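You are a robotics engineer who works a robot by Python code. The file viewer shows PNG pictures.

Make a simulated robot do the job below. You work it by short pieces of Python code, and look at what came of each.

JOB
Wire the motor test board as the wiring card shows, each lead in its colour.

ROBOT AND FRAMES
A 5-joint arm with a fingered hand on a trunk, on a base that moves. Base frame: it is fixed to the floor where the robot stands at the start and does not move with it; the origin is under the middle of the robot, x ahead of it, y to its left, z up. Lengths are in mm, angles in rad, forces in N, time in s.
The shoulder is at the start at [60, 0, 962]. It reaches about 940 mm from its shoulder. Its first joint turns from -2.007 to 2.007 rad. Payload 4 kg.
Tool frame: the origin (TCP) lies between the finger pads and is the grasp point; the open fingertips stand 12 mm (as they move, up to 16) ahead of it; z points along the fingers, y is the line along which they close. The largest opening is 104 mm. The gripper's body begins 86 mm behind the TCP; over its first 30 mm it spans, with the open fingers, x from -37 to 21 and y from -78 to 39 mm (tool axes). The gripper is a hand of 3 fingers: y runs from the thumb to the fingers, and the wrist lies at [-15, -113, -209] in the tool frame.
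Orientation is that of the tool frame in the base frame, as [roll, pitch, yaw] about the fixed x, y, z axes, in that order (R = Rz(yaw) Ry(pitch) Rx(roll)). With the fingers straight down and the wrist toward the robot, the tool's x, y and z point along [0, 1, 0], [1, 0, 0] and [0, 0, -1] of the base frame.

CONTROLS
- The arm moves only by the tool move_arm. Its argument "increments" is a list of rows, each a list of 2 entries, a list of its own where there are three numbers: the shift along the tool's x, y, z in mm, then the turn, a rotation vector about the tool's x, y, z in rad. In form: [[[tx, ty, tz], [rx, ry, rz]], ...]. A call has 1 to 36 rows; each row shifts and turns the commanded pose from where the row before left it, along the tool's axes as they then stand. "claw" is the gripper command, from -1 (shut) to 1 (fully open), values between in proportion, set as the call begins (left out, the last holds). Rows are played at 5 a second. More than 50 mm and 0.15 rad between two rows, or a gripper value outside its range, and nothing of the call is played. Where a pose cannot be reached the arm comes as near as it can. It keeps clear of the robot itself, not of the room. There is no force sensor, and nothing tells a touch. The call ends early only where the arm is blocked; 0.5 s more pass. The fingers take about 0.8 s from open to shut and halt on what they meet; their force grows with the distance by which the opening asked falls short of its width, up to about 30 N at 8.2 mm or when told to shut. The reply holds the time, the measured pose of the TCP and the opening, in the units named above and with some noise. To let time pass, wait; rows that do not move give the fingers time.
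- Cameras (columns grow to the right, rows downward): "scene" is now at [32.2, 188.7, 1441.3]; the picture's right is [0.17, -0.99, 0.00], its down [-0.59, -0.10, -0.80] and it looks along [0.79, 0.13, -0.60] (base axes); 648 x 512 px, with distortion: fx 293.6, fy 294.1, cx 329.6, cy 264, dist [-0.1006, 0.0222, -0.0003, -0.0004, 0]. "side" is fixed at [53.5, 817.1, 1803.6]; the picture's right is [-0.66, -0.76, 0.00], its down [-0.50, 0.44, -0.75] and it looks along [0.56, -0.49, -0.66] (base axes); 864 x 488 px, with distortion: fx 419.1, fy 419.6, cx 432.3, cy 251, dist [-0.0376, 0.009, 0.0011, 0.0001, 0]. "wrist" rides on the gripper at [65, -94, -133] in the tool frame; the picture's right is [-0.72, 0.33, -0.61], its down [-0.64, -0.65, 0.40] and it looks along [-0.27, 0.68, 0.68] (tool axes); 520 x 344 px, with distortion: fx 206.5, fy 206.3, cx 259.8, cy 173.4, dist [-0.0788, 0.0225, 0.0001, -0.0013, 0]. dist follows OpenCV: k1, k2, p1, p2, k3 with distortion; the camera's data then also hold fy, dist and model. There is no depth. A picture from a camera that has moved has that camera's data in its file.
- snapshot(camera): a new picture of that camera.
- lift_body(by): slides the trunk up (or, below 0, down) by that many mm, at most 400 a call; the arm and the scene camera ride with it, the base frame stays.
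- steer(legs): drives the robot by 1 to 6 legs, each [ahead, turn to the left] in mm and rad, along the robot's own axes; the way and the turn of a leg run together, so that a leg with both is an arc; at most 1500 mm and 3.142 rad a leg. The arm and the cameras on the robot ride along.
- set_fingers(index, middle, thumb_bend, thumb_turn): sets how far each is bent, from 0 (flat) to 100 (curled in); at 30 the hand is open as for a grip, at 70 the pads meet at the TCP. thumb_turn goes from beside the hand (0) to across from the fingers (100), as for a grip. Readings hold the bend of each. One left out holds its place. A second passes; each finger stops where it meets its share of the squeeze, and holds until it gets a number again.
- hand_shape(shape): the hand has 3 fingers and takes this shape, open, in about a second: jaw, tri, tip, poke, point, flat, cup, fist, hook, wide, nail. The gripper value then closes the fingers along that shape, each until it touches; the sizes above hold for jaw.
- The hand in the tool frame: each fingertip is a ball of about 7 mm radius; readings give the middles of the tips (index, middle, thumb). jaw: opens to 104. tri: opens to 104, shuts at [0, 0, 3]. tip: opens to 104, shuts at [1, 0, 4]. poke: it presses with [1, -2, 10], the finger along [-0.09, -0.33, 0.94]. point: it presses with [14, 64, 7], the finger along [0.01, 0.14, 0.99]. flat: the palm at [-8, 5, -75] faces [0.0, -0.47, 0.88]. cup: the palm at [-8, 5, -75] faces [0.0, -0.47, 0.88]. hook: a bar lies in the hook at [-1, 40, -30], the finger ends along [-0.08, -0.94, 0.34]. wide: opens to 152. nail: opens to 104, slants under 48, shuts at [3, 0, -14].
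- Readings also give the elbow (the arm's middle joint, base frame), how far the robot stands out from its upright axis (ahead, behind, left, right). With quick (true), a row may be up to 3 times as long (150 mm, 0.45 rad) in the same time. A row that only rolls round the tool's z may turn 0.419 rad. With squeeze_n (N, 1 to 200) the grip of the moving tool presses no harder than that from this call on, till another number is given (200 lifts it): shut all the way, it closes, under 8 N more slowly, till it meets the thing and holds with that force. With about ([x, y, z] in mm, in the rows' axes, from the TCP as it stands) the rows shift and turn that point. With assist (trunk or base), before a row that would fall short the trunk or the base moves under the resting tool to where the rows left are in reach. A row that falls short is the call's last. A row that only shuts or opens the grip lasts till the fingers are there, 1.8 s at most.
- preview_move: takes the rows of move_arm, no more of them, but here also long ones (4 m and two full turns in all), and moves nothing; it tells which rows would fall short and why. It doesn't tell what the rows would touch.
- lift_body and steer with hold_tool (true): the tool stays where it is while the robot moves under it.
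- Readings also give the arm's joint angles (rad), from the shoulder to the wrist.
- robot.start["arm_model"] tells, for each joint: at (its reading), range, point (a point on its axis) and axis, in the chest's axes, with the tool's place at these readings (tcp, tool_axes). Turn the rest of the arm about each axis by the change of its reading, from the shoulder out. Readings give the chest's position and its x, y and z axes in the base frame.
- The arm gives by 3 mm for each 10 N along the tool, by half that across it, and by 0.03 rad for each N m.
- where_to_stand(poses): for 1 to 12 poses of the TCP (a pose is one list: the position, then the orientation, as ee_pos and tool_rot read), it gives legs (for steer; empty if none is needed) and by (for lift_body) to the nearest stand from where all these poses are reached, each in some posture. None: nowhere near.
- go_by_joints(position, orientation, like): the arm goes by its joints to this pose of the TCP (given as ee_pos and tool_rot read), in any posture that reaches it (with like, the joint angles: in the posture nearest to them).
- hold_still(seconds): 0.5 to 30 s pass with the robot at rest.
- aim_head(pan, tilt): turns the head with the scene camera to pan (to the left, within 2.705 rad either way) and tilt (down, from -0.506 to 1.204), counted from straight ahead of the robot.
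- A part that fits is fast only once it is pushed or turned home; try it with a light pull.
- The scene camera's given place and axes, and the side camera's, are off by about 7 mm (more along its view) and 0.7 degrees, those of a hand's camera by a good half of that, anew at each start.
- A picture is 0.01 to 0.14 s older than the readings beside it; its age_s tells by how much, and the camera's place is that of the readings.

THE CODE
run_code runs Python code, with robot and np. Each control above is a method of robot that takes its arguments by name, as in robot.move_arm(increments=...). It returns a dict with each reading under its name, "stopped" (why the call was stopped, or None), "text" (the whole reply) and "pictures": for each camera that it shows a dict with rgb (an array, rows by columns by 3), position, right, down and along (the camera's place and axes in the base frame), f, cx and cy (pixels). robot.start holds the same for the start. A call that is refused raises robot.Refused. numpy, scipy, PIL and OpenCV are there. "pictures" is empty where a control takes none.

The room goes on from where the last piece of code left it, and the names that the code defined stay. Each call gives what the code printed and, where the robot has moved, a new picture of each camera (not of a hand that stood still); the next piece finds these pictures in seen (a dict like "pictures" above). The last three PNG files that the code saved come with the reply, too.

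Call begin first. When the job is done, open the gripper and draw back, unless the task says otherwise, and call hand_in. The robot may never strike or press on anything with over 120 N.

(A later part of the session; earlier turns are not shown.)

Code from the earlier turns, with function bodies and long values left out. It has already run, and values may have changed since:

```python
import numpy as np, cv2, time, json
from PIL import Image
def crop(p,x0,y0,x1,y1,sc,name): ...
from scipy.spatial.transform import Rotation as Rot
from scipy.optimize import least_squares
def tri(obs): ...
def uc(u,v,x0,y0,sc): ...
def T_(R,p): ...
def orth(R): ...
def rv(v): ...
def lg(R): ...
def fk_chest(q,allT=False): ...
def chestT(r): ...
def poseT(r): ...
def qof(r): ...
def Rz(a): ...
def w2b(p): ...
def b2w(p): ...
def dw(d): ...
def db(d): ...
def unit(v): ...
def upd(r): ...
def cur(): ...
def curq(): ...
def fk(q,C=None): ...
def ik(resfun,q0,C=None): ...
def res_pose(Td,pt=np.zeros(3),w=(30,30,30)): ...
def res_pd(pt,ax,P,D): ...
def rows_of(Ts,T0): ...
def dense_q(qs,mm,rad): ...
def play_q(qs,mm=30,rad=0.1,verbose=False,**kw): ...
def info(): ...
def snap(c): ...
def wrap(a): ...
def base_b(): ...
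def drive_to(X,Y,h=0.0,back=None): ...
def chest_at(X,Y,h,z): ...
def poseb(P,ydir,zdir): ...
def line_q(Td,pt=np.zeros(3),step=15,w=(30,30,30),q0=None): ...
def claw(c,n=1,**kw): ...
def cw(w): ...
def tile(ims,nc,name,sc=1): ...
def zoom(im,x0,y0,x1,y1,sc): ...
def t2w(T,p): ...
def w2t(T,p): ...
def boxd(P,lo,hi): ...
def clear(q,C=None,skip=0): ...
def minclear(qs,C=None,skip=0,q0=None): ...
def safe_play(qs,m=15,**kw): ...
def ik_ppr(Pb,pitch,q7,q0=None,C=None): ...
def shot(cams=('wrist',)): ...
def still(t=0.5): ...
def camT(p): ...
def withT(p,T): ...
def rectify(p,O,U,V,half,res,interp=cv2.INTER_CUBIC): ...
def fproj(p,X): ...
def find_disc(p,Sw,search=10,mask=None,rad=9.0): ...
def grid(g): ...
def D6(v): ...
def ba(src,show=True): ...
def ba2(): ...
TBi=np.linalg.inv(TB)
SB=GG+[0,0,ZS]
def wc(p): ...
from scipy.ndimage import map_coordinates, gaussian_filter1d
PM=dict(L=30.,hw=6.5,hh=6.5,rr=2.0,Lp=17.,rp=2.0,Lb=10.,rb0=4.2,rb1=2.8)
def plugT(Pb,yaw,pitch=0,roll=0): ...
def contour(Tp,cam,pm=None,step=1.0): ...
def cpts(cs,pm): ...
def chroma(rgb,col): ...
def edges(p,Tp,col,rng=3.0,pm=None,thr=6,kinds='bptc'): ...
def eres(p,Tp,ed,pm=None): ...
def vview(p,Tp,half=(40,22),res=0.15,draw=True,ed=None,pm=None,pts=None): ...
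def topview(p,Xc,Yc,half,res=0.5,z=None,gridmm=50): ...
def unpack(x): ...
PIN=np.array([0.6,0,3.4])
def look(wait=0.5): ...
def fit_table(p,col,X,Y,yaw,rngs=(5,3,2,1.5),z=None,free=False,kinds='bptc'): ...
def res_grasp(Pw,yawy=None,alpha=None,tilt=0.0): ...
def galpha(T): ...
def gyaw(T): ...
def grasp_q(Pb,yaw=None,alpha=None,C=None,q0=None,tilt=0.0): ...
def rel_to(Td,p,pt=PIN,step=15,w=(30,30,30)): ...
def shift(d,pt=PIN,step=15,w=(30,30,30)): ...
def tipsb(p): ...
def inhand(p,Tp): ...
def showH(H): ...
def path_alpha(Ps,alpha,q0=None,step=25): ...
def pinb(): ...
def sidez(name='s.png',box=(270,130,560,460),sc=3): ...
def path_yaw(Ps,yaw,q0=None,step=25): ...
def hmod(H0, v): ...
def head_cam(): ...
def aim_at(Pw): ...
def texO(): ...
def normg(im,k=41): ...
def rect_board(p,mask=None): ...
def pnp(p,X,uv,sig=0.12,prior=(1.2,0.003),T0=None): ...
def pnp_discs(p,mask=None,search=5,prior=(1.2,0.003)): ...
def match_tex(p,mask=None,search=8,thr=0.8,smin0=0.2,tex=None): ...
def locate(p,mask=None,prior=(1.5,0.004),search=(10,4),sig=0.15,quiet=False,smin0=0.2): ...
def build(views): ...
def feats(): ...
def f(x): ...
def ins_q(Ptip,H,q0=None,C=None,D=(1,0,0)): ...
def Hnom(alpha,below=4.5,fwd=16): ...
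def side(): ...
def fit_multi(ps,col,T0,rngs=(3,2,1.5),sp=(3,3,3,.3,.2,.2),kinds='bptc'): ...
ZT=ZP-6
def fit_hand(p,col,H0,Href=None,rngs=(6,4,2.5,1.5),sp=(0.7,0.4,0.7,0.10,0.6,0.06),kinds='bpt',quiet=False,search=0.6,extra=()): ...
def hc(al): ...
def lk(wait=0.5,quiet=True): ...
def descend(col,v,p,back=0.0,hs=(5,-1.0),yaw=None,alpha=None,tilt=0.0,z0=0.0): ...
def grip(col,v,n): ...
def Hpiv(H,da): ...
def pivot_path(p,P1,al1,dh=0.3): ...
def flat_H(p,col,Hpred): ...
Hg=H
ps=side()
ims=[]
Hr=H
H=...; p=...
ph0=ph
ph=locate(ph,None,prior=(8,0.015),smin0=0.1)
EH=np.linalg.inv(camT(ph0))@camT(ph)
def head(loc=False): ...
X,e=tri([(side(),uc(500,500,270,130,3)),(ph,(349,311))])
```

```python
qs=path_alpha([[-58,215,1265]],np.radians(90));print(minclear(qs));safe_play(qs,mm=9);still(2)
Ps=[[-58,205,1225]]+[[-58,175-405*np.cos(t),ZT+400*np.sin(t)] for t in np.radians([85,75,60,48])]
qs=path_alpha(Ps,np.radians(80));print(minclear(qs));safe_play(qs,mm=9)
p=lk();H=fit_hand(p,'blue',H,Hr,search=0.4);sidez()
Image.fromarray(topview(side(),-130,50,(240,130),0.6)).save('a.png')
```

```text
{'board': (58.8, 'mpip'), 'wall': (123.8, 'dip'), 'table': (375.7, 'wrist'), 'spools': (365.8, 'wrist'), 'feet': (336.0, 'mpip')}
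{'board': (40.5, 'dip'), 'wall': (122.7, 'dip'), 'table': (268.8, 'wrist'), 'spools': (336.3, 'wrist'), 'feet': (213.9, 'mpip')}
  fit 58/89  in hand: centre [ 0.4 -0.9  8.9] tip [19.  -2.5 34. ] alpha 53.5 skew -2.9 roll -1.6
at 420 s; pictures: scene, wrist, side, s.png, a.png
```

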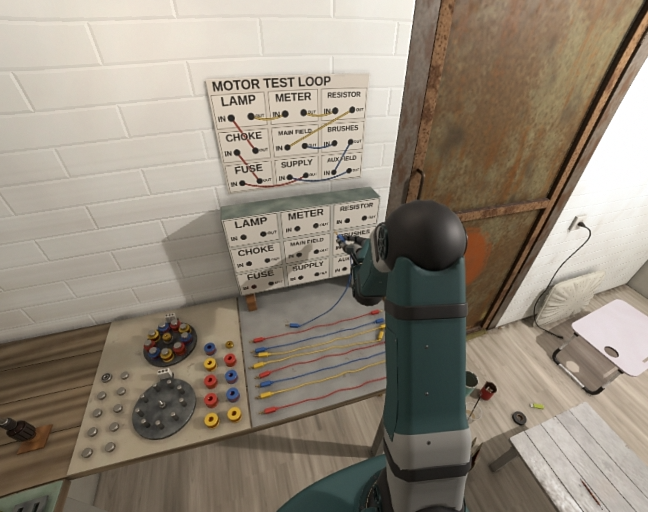

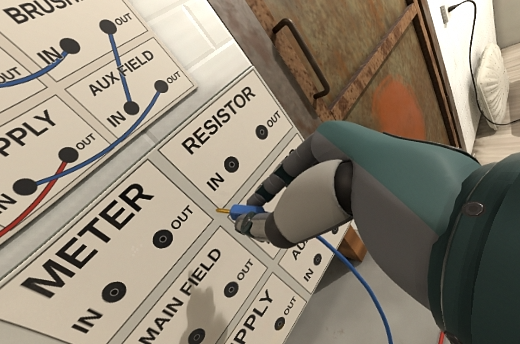

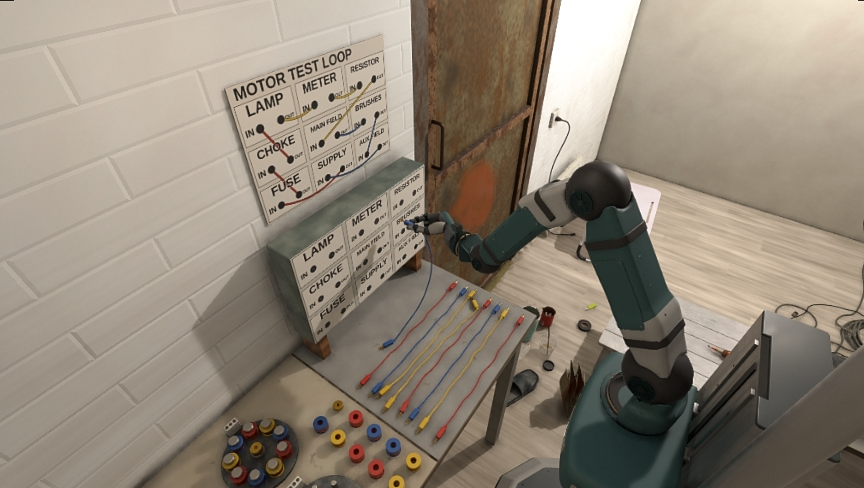

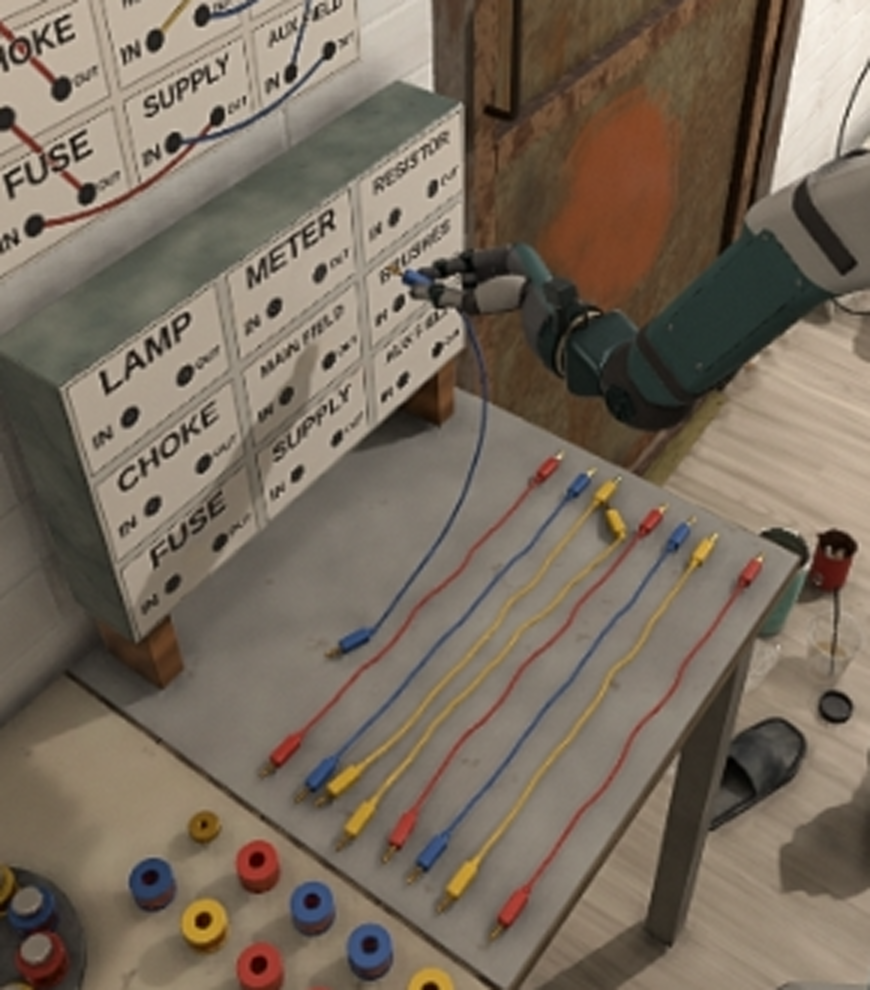

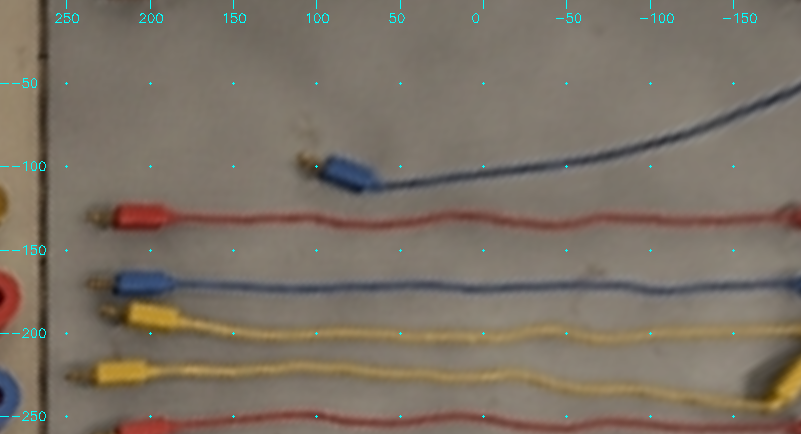

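```python
LIB18=r'''
TIP=np.array([16.3,0,0])
def path_ins(Ps,H,D=(1,0,0),p=None,step=15):
    """pin tip along the points Ps (board frame), its axis turning to D; with p, corrected by that picture"""
    q=curq();T=fk(q);corr=np.eye(4) if p is None else T@np.linalg.inv(p['Tt']);Tm=T if p is None else p['Tt']
    P0=w2b(t2w(Tm@H,TIP));D0=db((Tm@H)[:3,0]);D=unit(D)
    pts=[P0]+[np.array(P,float) for P in Ps];L=np.r_[0,np.cumsum([np.linalg.norm(b-a)+1e-6 for a,b in zip(pts[:-1],pts[1:])])]
    n=int(max(1,np.ceil(L[-1]/step),np.ceil(np.arccos(np.clip(D0@D,-1,1))/0.07)));qs=[]
    for k in range(1,n+1):
        s_=L[-1]*k/n;P=np.array([np.interp(s_,L,[p_[i] for p_ in pts]) for i in range(3)]);d=unit(D0+(D-D0)*k/n)
        q=ins_q(w2b(t2w(corr,b2w(P))),H,q,D=db(corr[:3,:3]@dw(d)));qs.append(q)
    return qs
def tipstate(p,H,S):
    T=p['Tt']@H;e=w2b(t2w(T,TIP))-S;d=db(T[:3,0])
    print('  tip rel socket',e.round(2),'yaw %.1f pitch %.1f'%(np.degrees(np.arctan2(d[1],d[0])),np.degrees(np.arcsin(d[2]))),'n',p['n'],'pinch',(w2b(t2w(p['Tt'],PIN))-S).round(1));return e,d
def insviews(p,ps,H,S,ph=None):
    T=p['Tt']@H;pts=b2w([S])
    return [vview(q_,T@T_(np.eye(3),[0,0,0]),half=(48,24),res=0.125,pts=pts) for q_ in (p,ps,ph) if q_ is not None]
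'''
exec(LIB18)
S=SB[2,5]
qs=path_ins([[-45,-150,1040],S-[25,0,0]],H);print(minclear(qs),qs[-1]);safe_play(qs,mm=10)
p=lk(1);ps=side();H=fit_hand(p,'blue',H,Hr,search=0.3);tipstate(p,H,S);H=fit_hand(p,'blue',H,Hr,search=0,rngs=(2,1.5),extra=[ps]);tipstate(p,H,S)
tile(insviews(p,ps,H,S),2,'a.png');sidez()
```

```text
{'board': (47.6, 'idx'), 'wall': (132.6, 'idx'), 'table': (108.4, 'mpip'), 'spools': (406.0, 'wrist'), 'feet': (60.2, 'idx')} [ 0.413  0.763  1.758 -0.093  1.819]
  fit 61/88  in hand: centre [ 0.5 -0.9  9. ] tip [18.5 -2.1 34.6] alpha 54.9 skew -2.3 roll -1.5
  tip rel socket [-28.32  -0.3   -5.13] yaw 0.3 pitch -1.7 n 21 pinch [-64.1  -2.9  -1.8]
  fit 61/88 20/83  in hand: centre [ 0.5 -0.9  8.9] tip [18.6 -2.2 34.5] alpha 54.8 skew -2.3 roll -1.4
  tip rel socket [-28.35  -0.29  -5.07] yaw 0.3 pitch -1.7 n 21 pinch [-64.1  -2.9  -1.8]
at 428 s; pictures: scene, wrist, side, a.png, s.png
```

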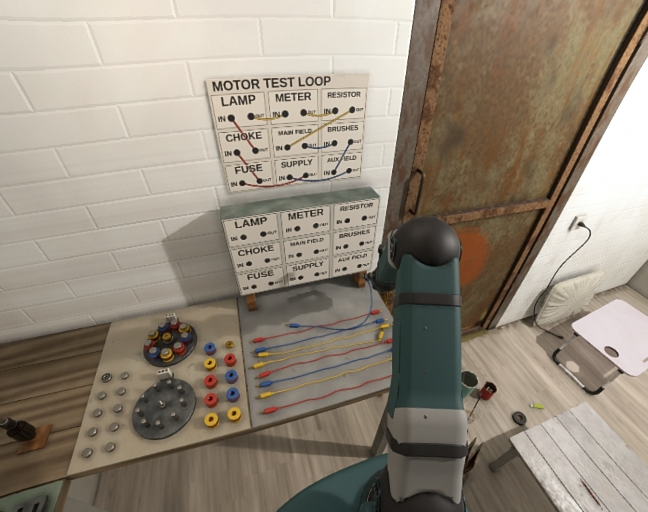

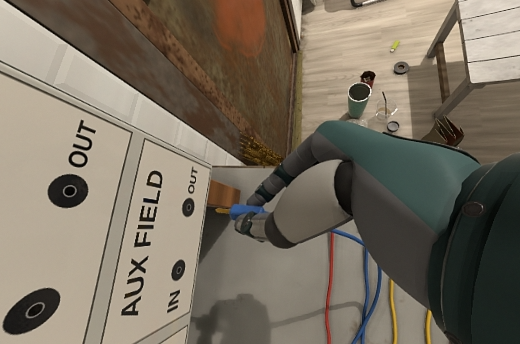

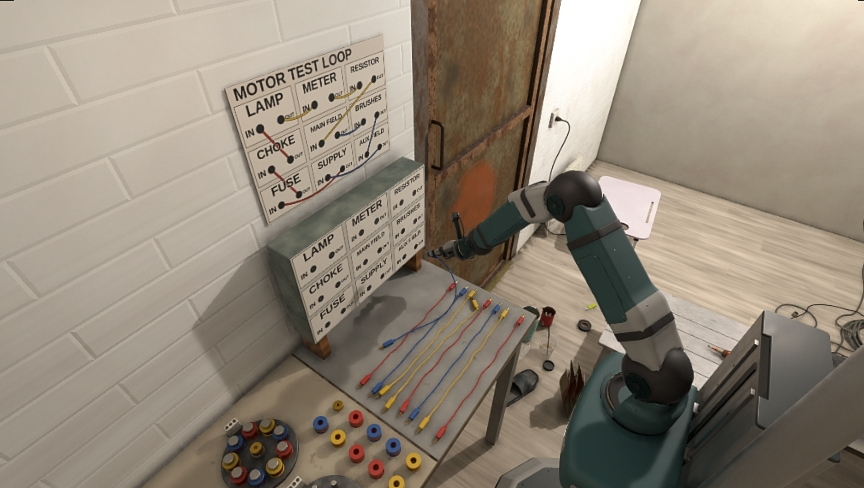

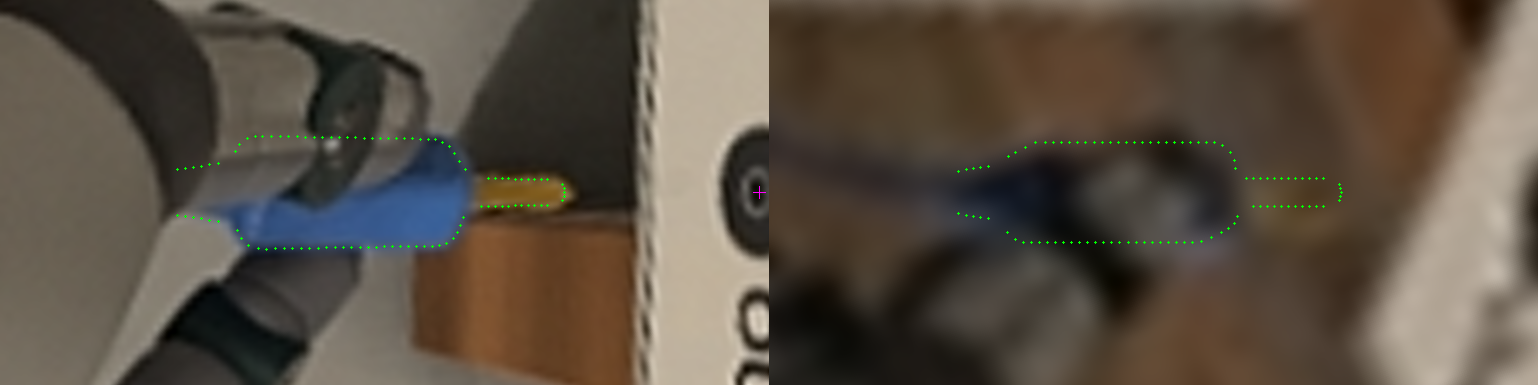

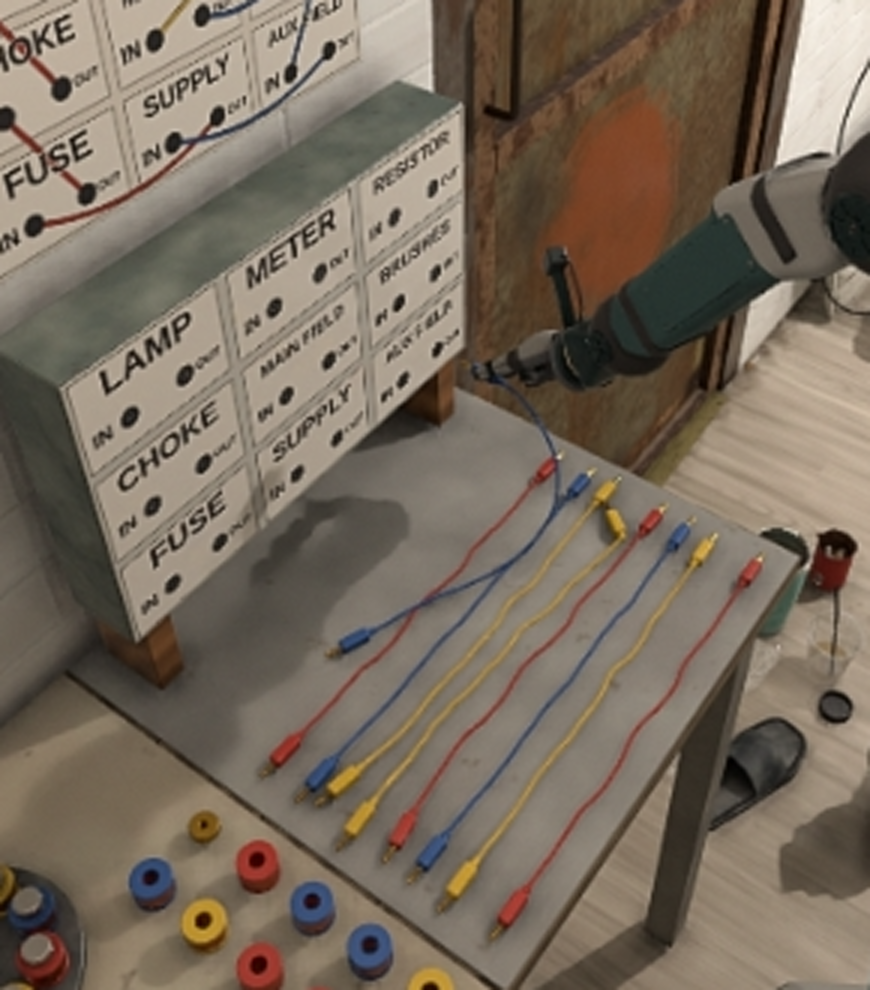

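```python
LIB19=r'''
def tip_uv(p,Tp):
    """image place of the end of the pin, measured along its projected axis"""
    a=fproj(p,t2w(Tp,[[6,0,0],[14.3,0,0]]));u=unit(a[1]-a[0]);n=np.array([-u[1],u[0]]);Cg=chroma(p['rgb'],'yellow')
    ss=np.arange(-5,8.01,0.1);v=np.mean([map_coordinates(Cg,[(a[1]+ss[:,None]*u+k*n)[:,1],(a[1]+ss[:,None]*u+k*n)[:,0]],order=1) for k in(-.6,0,.6)],0)
    return ss,v
def fit_hand(p,col,H0,Href=None,rngs=(2.5,2,1.5),sp=(0.5,0.4,0.5,0.10,0.8,0.08),quiet=False,search=0.3,extra=(),wtip=2.0):
    Href=H0 if Href is None else Href;sp=np.array(sp)
    R=H0[:3,:3]@Href[:3,:3].T;v=np.r_[H0[:3,3]-(R@(Href[:3,3]-PIN)+PIN),lg(R)]
    mk=lambda v:p['Tt']@hmod(Href,v)
    if search:
        Cg=chroma(p['rgb'],'yellow');best=None;X=np.c_[np.arange(4,14.1,1.25),np.zeros((9,2))]
        for a in np.arange(-search,search+.01,0.025):
            vv=v.copy();vv[3:]=lg(rv([0,a,0])@rv(v[3:]));uv=fproj(p,t2w(mk(vv),X));u=unit(uv[-1]-uv[0]);n=np.array([-u[1],u[0]])*4.5
            g=lambda w:map_coordinates(Cg,[w[:,1],w[:,0]],order=1).mean();sc=g(uv)-0.5*(g(uv+n)+g(uv-n))-8*abs(a)
            if best is None or sc>best[0]: best=(sc,vv)
        v=best[1]
    ps=[p]+list(extra)
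    for rg in rngs:
        eds=[edges(q_,mk(v),col,rg if k==0 else min(rg,1.5),kinds='bpt' if k==0 else 'bp',thr=6 if k==0 else 8) for k,q_ in enumerate(ps)]
        wt=np.concatenate([[{'b':0.6,'p':1.0,'t':wtip}[c[0]] if k==0 else 0.4 for c in ed['cs']] for k,ed in enumerate(eds)])
        cc=np.concatenate([[1.0 if c[0]=='t' else max(0.3,rg/5) for c in ed['cs']] for k,ed in enumerate(eds)])
        def f(v):
            e=np.concatenate([eres(q_,mk(v),ed) for q_,ed in zip(ps,eds)]);e=np.sign(e)*cc*np.sqrt(np.log1p((e/cc)**2));return np.r_[e*wt/0.35,v/sp]
        sol=least_squares(f,v,x_scale=[1,1,1,.05,.05,.05]);v=sol.x
    Hn=hmod(Href,v)
    if not quiet:
        print('  fit',' '.join('%d/%d'%((abs(eres(q_,mk(v),ed))<0.5).sum(),ed['ntot']) for q_,ed in zip(ps,eds)),end='');showH(Hn)
    return Hn
def side_avg(n=4):
    ps=[side() for i in range(n)];p=dict(ps[0]);p['rgb']=np.mean([q['rgb'].astype(np.float32) for q in ps],0).round().astype(np.uint8);return p
'''
exec(LIB19)
H=fit_hand(p,'blue',H,Hr);tipstate(p,H,S)
play_q(path_ins([S-[7,0,0]],H,p=p),mm=6);p=lk(1);H=fit_hand(p,'blue',H,Hr);tipstate(p,H,S)
play_q(path_ins([S-[5,0,0]],H,p=p),mm=6);p=lk(1);H=fit_hand(p,'blue',H,Hr);tipstate(p,H,S)
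a,b=side(),side();print(np.abs(a['rgb'].astype(int)-b['rgb']).mean())
ps=side_avg();tile(insviews(p,ps,H,S),2,'a.png');crop(ps,400,225,460,275,14,'b.png');crop(p,180,170,280,250,10,'c.png')
```

```text
fit 61/88  in hand: centre [ 0.6 -0.9  8.9] tip [18.5 -2.  34.6] alpha 55.1 skew -2.0 roll -0.4
  tip rel socket [-28.31  -0.35  -5.25] yaw 0.1 pitch -2.1 n 21 pinch [-64.1  -2.9  -1.8]
  fit 60/88  in hand: centre [ 0.6 -1.   8.9] tip [18.8 -2.2 34.3] alpha 54.5 skew -2.1 roll -0.1
  tip rel socket [-7.24  1.93  1.16] yaw -0.0 pitch 0.2 n 21 pinch [-43.   -0.6   3.2]
  fit 61/89  in hand: centre [ 0.6 -1.   8.8] tip [19.2 -2.6 33.9] alpha 53.6 skew -2.9 roll 0.5
  tip rel socket [-4.83 -0.46  0.32] yaw -0.0 pitch 1.3 n 18 pinch [-40.6  -3.    1.6]
0.79554603698644
at 432 s; pictures: scene, wrist, side, a.png, b.png, c.png
```

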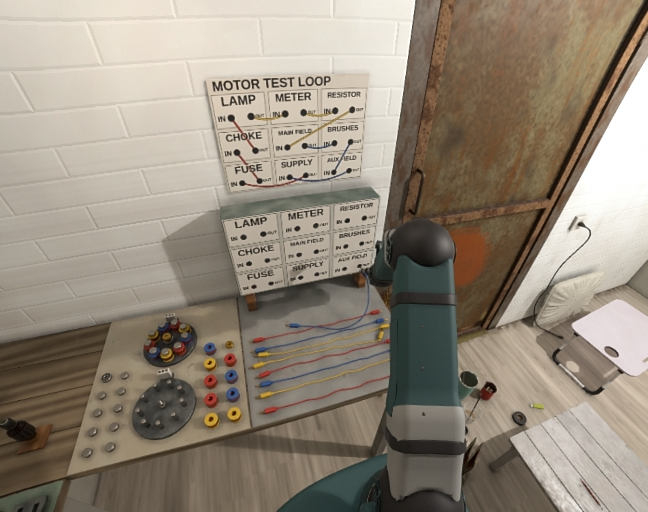

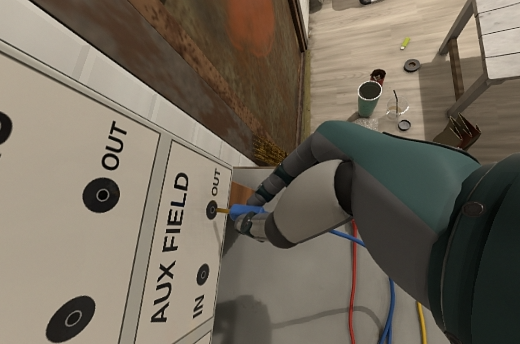

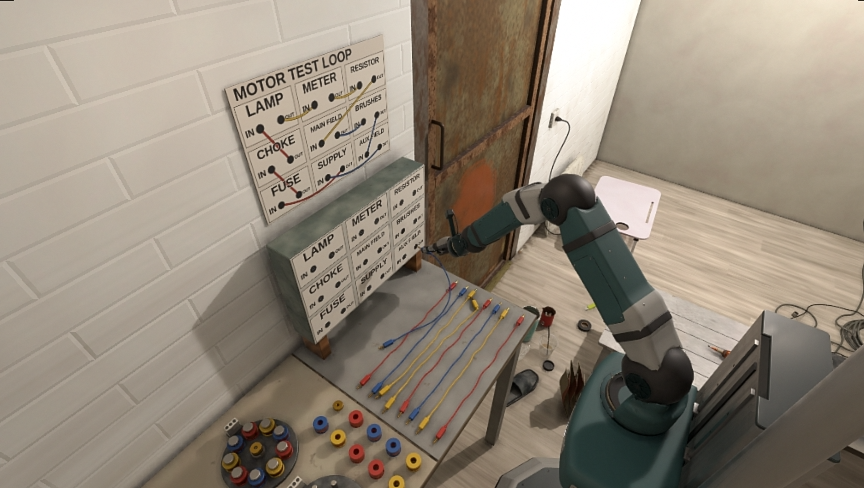

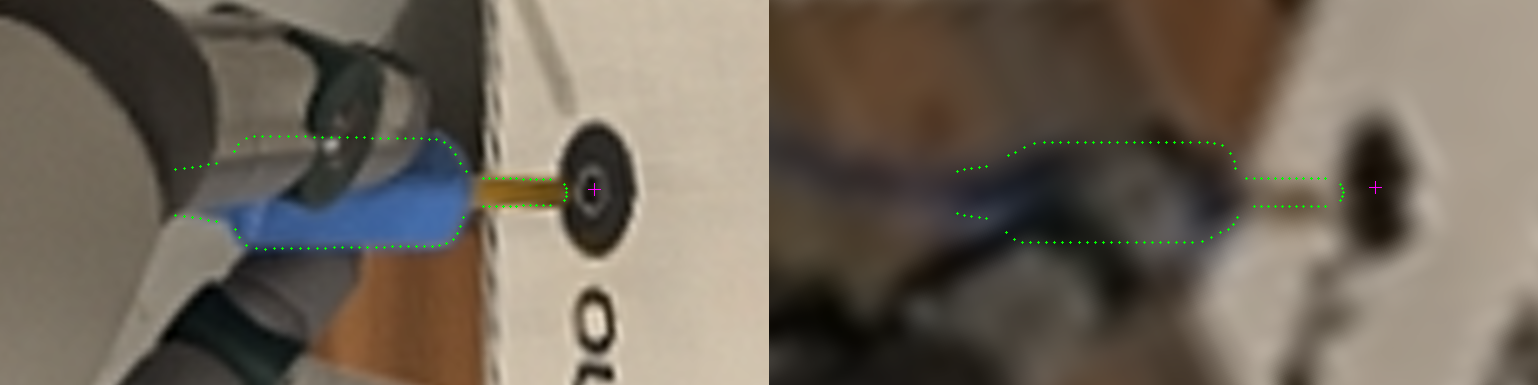

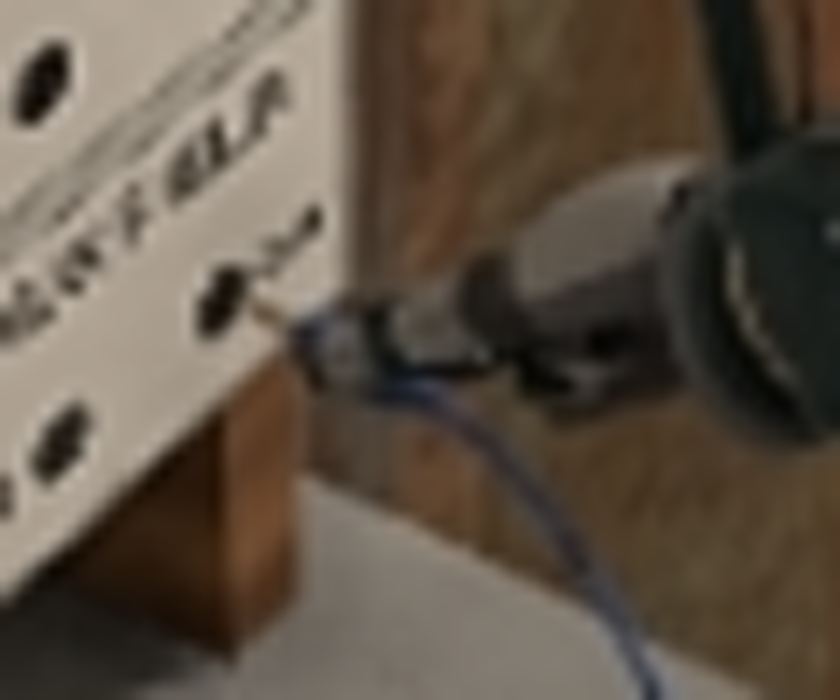

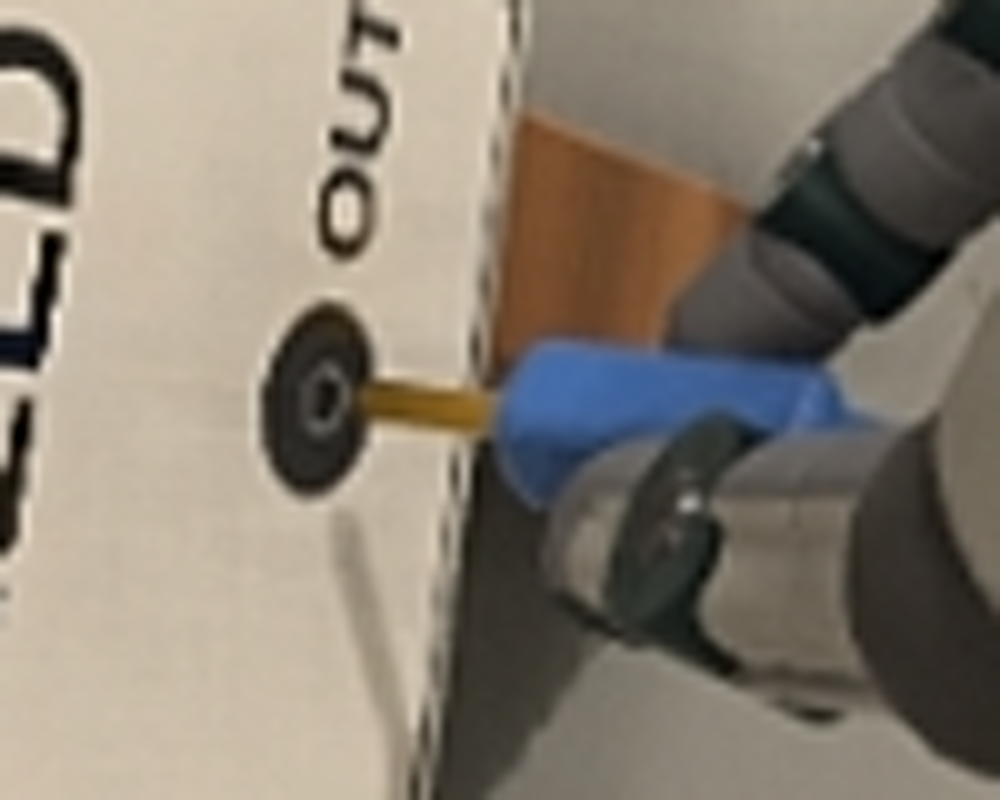

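```python
LIB20=r'''
def boardview(p,S,H=None,half=(40,25),res=0.1):
    im,_=rectify(p,b2w(S),dw([0,-1,0]),dw([0,0,-1]),half,res);im=im.copy();c=(int(half[0]/res),int(half[1]/res))
    cv2.drawMarker(im,c,(255,0,255),0,10,1);return im
def shadow_line(p,S,ang0=None,r0=11,r1=34):
    """the pin's shadow as a line on the face: offset from the socket (mm, + is upward) and direction"""
    res=0.25;im,_=rectify(p,b2w(S),dw([0,1,0]),dw([0,0,1]),45,res);g=np.log(im.astype(np.float32).mean(2)+5)
    rr=np.arange(r0,r1,0.5);best=[]
    angs=np.radians(np.arange(-70,-5,0.5)) if ang0 is None else np.radians(np.arange(ang0-8,ang0+8,0.25))
    offs=np.arange(-12,12.01,0.1)
    for a in angs:
        u=np.array([np.cos(a),np.sin(a)]);n=np.array([-u[1],u[0]]);P=rr[:,None,None]*u+offs[None,:,None]*n
        V=map_coordinates(g,[(P[...,1]+45)/res,(P[...,0]+45)/res],order=1);V=gaussian_filter1d(V,6,axis=1)
        k=36;R_=np.minimum(V[:,:-2*k]-V[:,k:-k],V[:,2*k:]-V[:,k:-k])*0.5+0.25*(V[:,:-2*k]+V[:,2*k:]-2*V[:,k:-k]);sc=np.clip(R_,-0.1,0.35).mean(0);j=sc.argmax();best.append((sc[j],np.degrees(a),offs[k+j]))
    return max(best)
'''
exec(LIB20)
print(shadow_line(p,S));ims=[boardview(p,S)]
for xx in (-2,0.5,3):
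    play_q(path_ins([S+[xx,0,0]],H,p=p),mm=3);p=lk(0.5);H2=fit_hand(p,'blue',H,Hr,search=0,wtip=0.3);tipstate(p,H2,S);tipstate(p,H,S);print(shadow_line(p,S),p['r']['fingertips']);ims.append(boardview(p,S))
tile(ims,2,'a.png')
```

```text
(np.float32(0.21420957), np.float64(-36.5), np.float64(1.499999999999952))
  fit 65/88  in hand: centre [ 0.6 -1.1  8.7] tip [19.8 -3.1 33.4] alpha 52.1 skew -3.6 roll 1.5
  tip rel socket [-2.36  0.23  2.39] yaw -0.2 pitch 1.7 n 17 pinch [-38.   -2.3   3.4]
  tip rel socket [-2.3   0.34  1.38] yaw 0.1 pitch 0.1 n 17 pinch [-38.   -2.3   3.4]
(np.float32(0.24363327), np.float64(-37.0), np.float64(3.199999999999946)) [[0.4, 9.5, 5.5], [-9.2, -1.9, -56.5], [0.4, -14.8, 2.9]]
  fit 66/90  in hand: centre [ 0.7 -1.2  8.7] tip [20.1 -3.3 33.2] alpha 51.6 skew -3.8 roll 1.6
  tip rel socket [-0.51 -0.42  0.47] yaw -0.4 pitch 2.3 n 20 pinch [-36.1  -2.8   1.2]
  tip rel socket [-0.44 -0.24 -0.87] yaw 0.0 pitch 0.1 n 20 pinch [-36.1  -2.8   1.2]
(np.float32(0.2525806), np.float64(-37.0), np.float64(0.9999999999999538)) [[0.4, 9.5, 5.5], [-9.2, -1.9, -56.5], [0.4, -14.8, 2.9]]
  fit 53/85  in hand: centre [-0.  -0.8  8.7] tip [15.6 -0.9 35.9] alpha 60.0 skew -0.2 roll 0.0
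  tip rel socket [ 3.07 -0.01 -3.79] yaw 1.5 pitch -6.9 n 15 pinch [-32.   -3.4   2.6]
  tip rel socket [ 3.73 -1.04  0.4 ] yaw -0.3 pitch -0.1 n 15 pinch [-32.   -3.4   2.6]
(np.float32(0.29460976), np.float64(-70.0), np.float64(-5.700000000000022)) [[0.4, 9.5, 5.5], [-9.2, -1.9, -56.5], [0.4, -14.8, 2.9]]
at 436 s; pictures: scene, wrist, side, a.png
```

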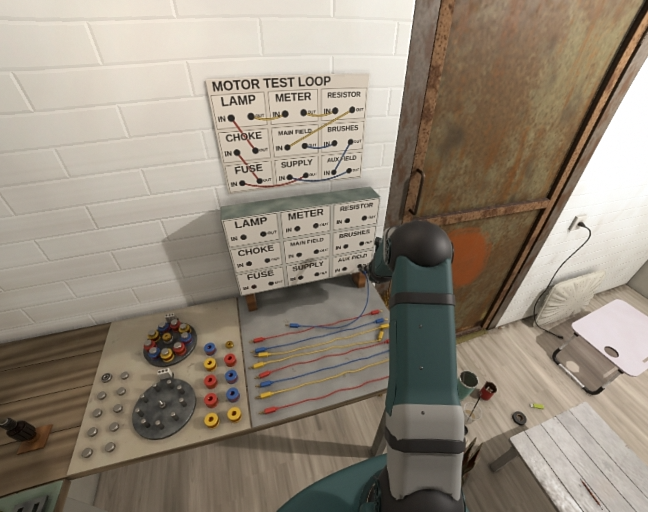

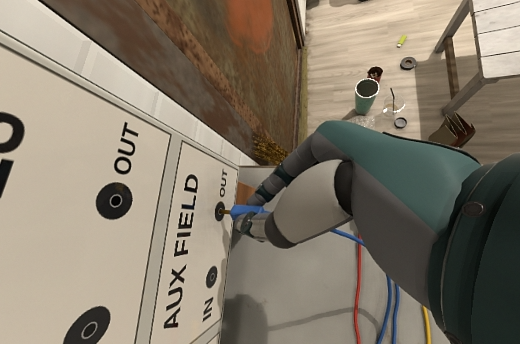

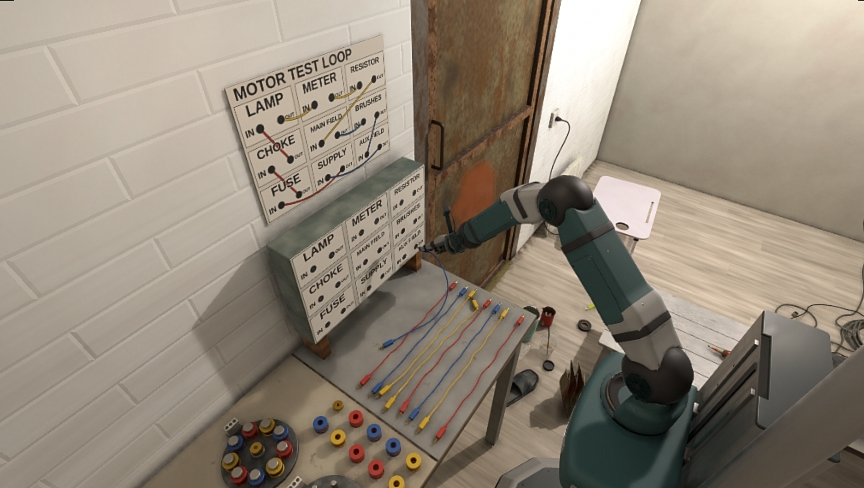

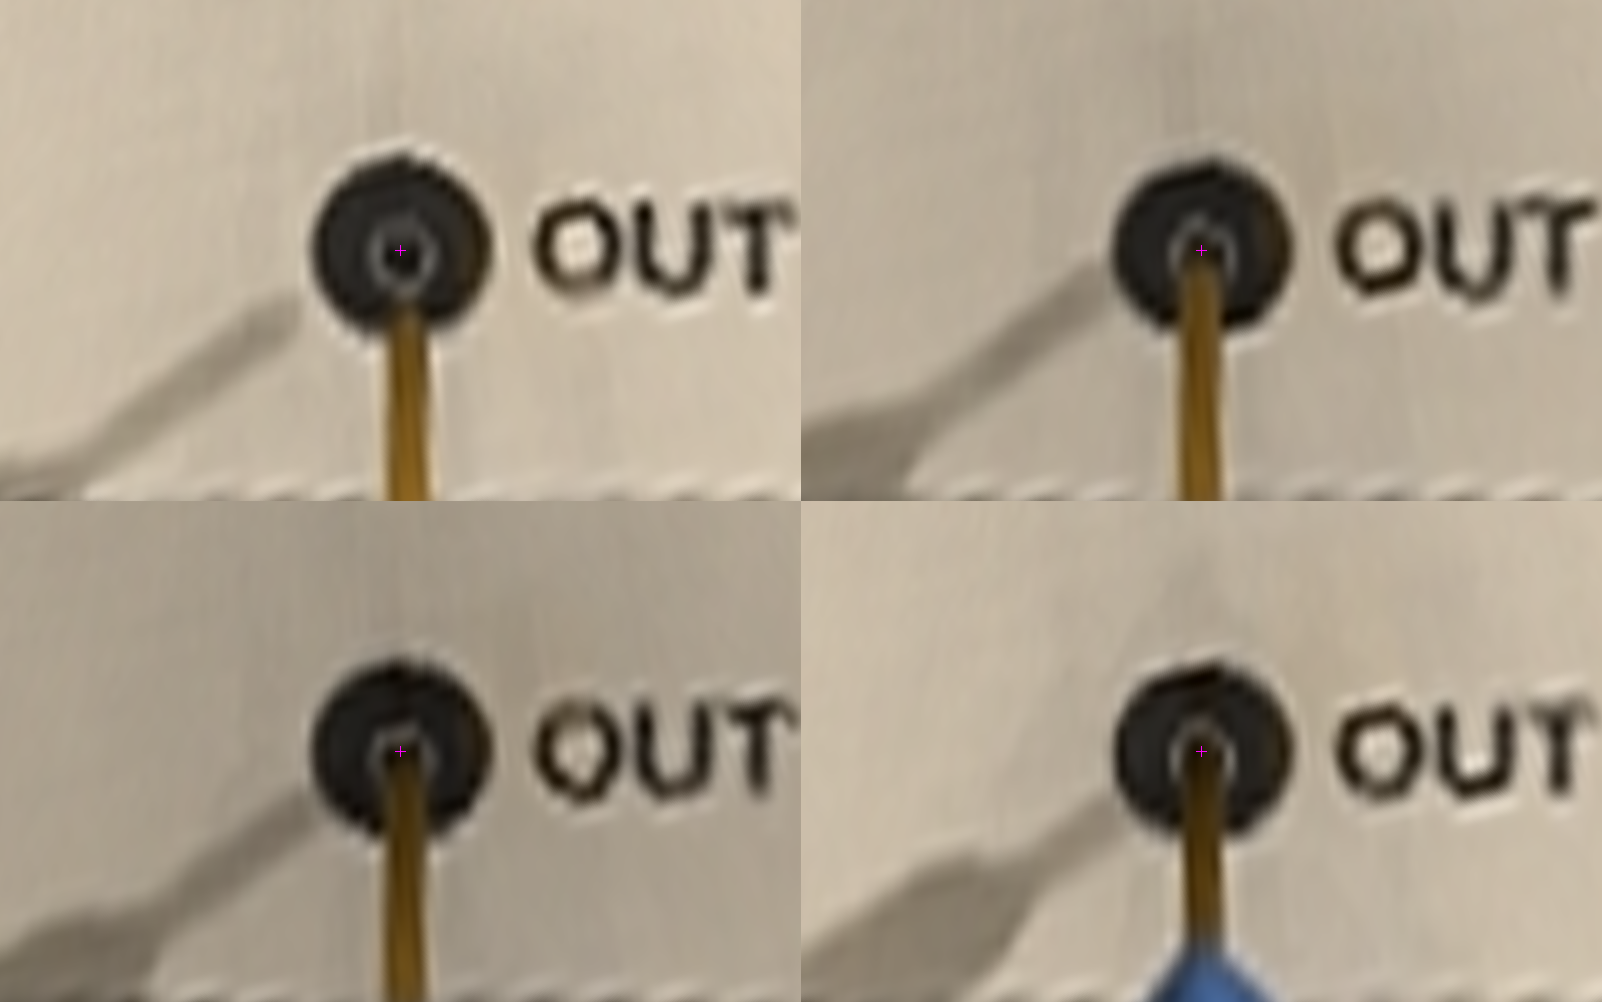

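```python
LIB21=r'''
def fit_in(p,col,S,T0,rngs=(3,2,1.5),quiet=False,sa=0.06):
    """plug whose pin is in socket S: gap of its shoulder to the face, and its angles"""
    Tb=TBi@T0;e=Rot.from_matrix(Tb[:3,:3]).as_euler('xyz');v0=np.array([-Tb[0,3],e[2],-e[1],e[0],0,0])
    def mk(v): return plugT(S+[0,v[4],v[5]],v[1],v[2],v[3])@T_(np.eye(3),[-v[0],0,0])
    v=v0.copy()
    for rg in rngs:
        ed=edges(p,mk(v),col,rg,kinds='bp');X=w2b(t2w(mk(v),cpts(ed['cs'],PM))) if ed['cs'] else np.zeros((0,3))
        k=[i for i,c in enumerate(ed['cs']) if c[0]=='b' or X[i,0]<-1];ed=dict(cs=[ed['cs'][i] for i in k],E=ed['E'][k],n=ed['n'][k],ntot=ed['ntot'])
        def f(v):
            e=eres(p,mk(v),ed);c=max(0.3,rg/5);return np.r_[np.sign(e)*c*np.sqrt(np.log1p((e/c)**2))/0.5,(v-v0)/[5,0.1,sa,0.15,0.3,0.2]]
        v=least_squares(f,v,x_scale=[1,.05,.05,.05,1,1]).x
    e=eres(p,mk(v),ed)
    if not quiet: print('  in socket: gap %.1f yaw %.1f pitch %.1f roll %.0f'%(v[0],*np.degrees(v[1:4])),'off',v[4:].round(1),'inl',(abs(e)<0.5).sum(),'pinch',(w2b(t2w(p['Tt'],PIN))-S).round(1) if 'Tt' in p else '')
    return v,mk(v)
'''
exec(LIB21)
H=hmod(H,np.array([0,0,0,0,0.02,0]))
vv,Ti=fit_in(p,'blue',S,p['Tt']@H);ims=[vview(p,Ti)]
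for k in range(3):
    play_q(shift([3.5,0,-0.3]),mm=2);p=lk(0.5);vv,Ti=fit_in(p,'blue',S,p['Tt']@H);print(p['r']['fingertips']);ims.append(vview(p,Ti));showH(inhand(p,Ti))
tile(ims,2,'a.png');Image.fromarray(boardview(p,S)).save('b.png')
```

```text
in socket: gap 13.5 yaw 1.4 pitch -1.4 roll 38 off [-0.1 -0. ] inl 55 pinch [-32.   -3.4   2.6]
  in socket: gap 11.7 yaw 0.9 pitch -0.1 roll 35 off [-0.1 -0. ] inl 47 pinch [-29.4  -3.6   1.8]
[[0.6, 6.9, 4.2], [-9.2, -1.9, -56.5], [0.4, -14.8, 2.9]]
  in hand: centre [-0.5 -1.6  7.4] tip [17.8 -3.6 32.8] alpha 54.2 skew -3.7 roll -2.0
  in socket: gap 9.6 yaw 2.2 pitch 0.1 roll 34 off [-0.2 -0. ] inl 43 pinch [-26.4  -4.1   2.1]
[[0.6, 6.9, 4.2], [-8.2, -2.3, -58.0], [0.6, -13.0, 2.3]]
  in hand: centre [-1.2 -1.2  6.9] tip [16.7 -3.8 32.4] alpha 54.9 skew -4.8 roll -2.5
  in socket: gap 7.0 yaw 1.0 pitch -0.2 roll 35 off [-0.2 -0. ] inl 38 pinch [-23.4  -3.6   1.5]
[[0.6, 6.9, 4.2], [-8.2, -2.3, -58.0], [-0.2, -12.6, 2.7]]
  in hand: centre [-1.  -1.6  6.2] tip [17.2 -3.7 31.6] alpha 54.3 skew -3.8 roll -1.4
at 440 s; pictures: scene, wrist, side, a.png, b.png
```

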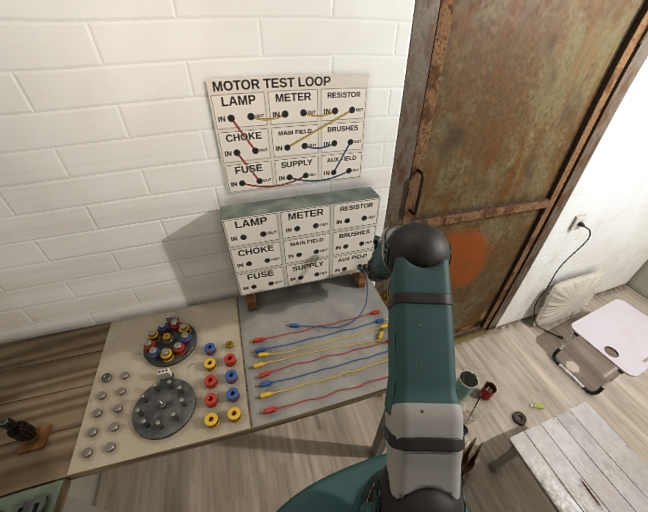

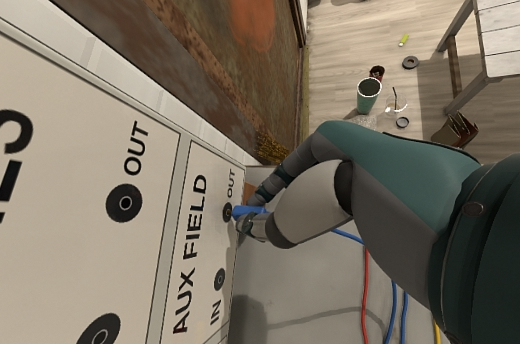

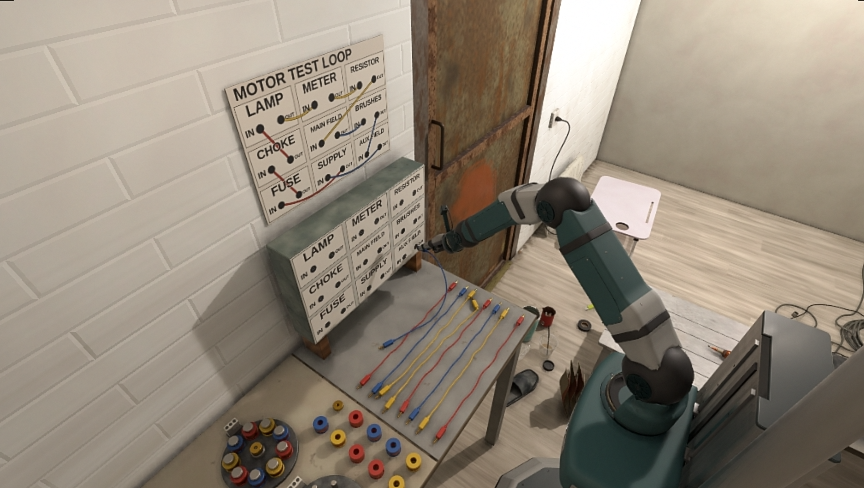

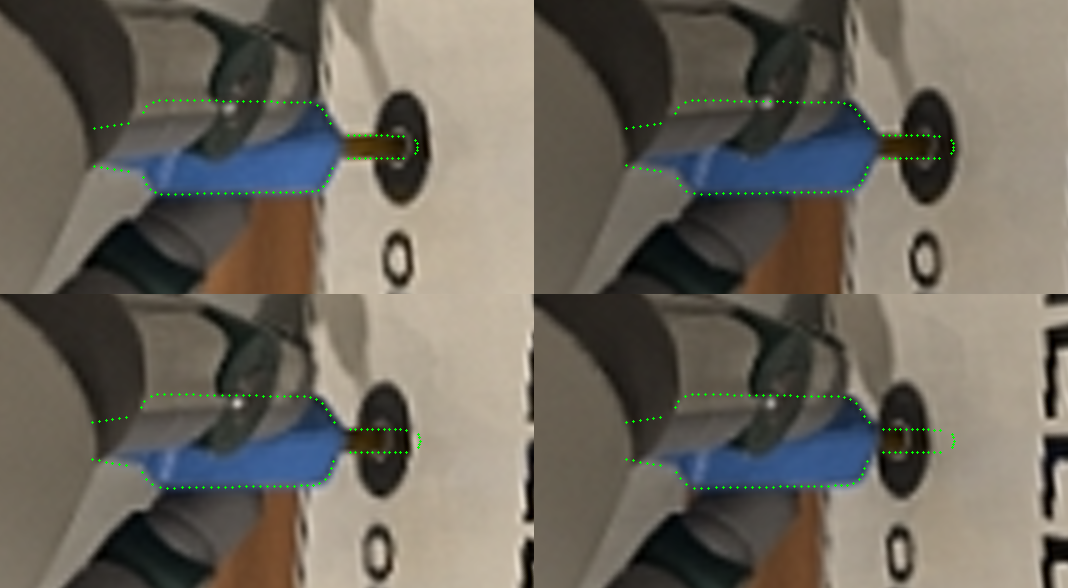

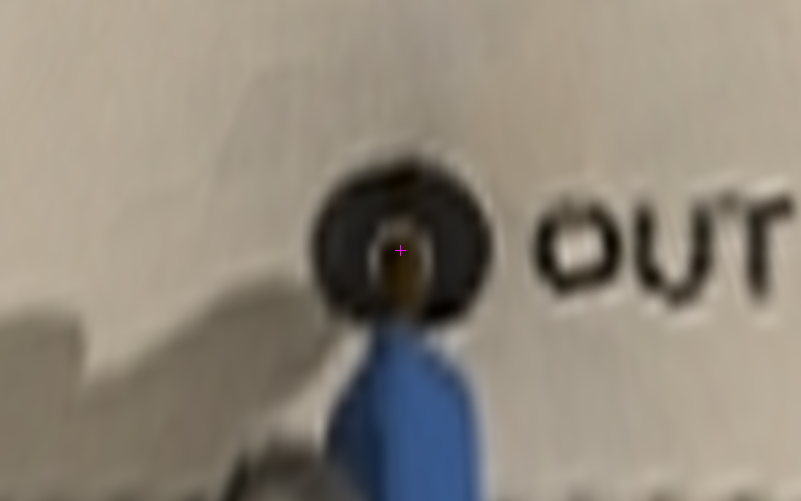

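```python
ims=[]
for k in range(4):
    g0=vv[0];Hc=inhand(p,Ti);play_q(shift([3,0.2,0]),mm=2);p=lk(0.5);vv,Ti=fit_in(p,'blue',S,p['Tt']@Hc);print(p['r']['fingertips']);ims.append(vview(p,Ti));showH(inhand(p,Ti))
    if g0-vv[0]<0.6: break
tile(ims,2,'a.png');Image.fromarray(boardview(p,S)).save('b.png')
```

```text
in socket: gap 5.3 yaw 1.8 pitch -0.6 roll 41 off [-0.1  0. ] inl 35 pinch [-21.2  -3.5   2. ]
[[0.9, 9.1, 5.1], [-8.2, -2.3, -58.0], [-0.2, -12.6, 2.7]]
  in hand: centre [-1.3 -1.2  6. ] tip [16.6 -3.4 31.5] alpha 55.0 skew -4.1 roll 3.7
  in socket: gap 5.1 yaw 1.6 pitch -1.4 roll 43 off [-0.1 -0. ] inl 34 pinch [-18.5  -3.5   2.2]
[[0.9, 9.1, 5.1], [-8.2, -2.3, -58.0], [0.0, -12.3, 2.7]]
  in hand: centre [-2.9 -1.1  3.9] tip [14.8 -3.1 29.6] alpha 55.5 skew -3.6 roll 5.5
at 442 s; pictures: scene, wrist, side, a.png, b.png
```

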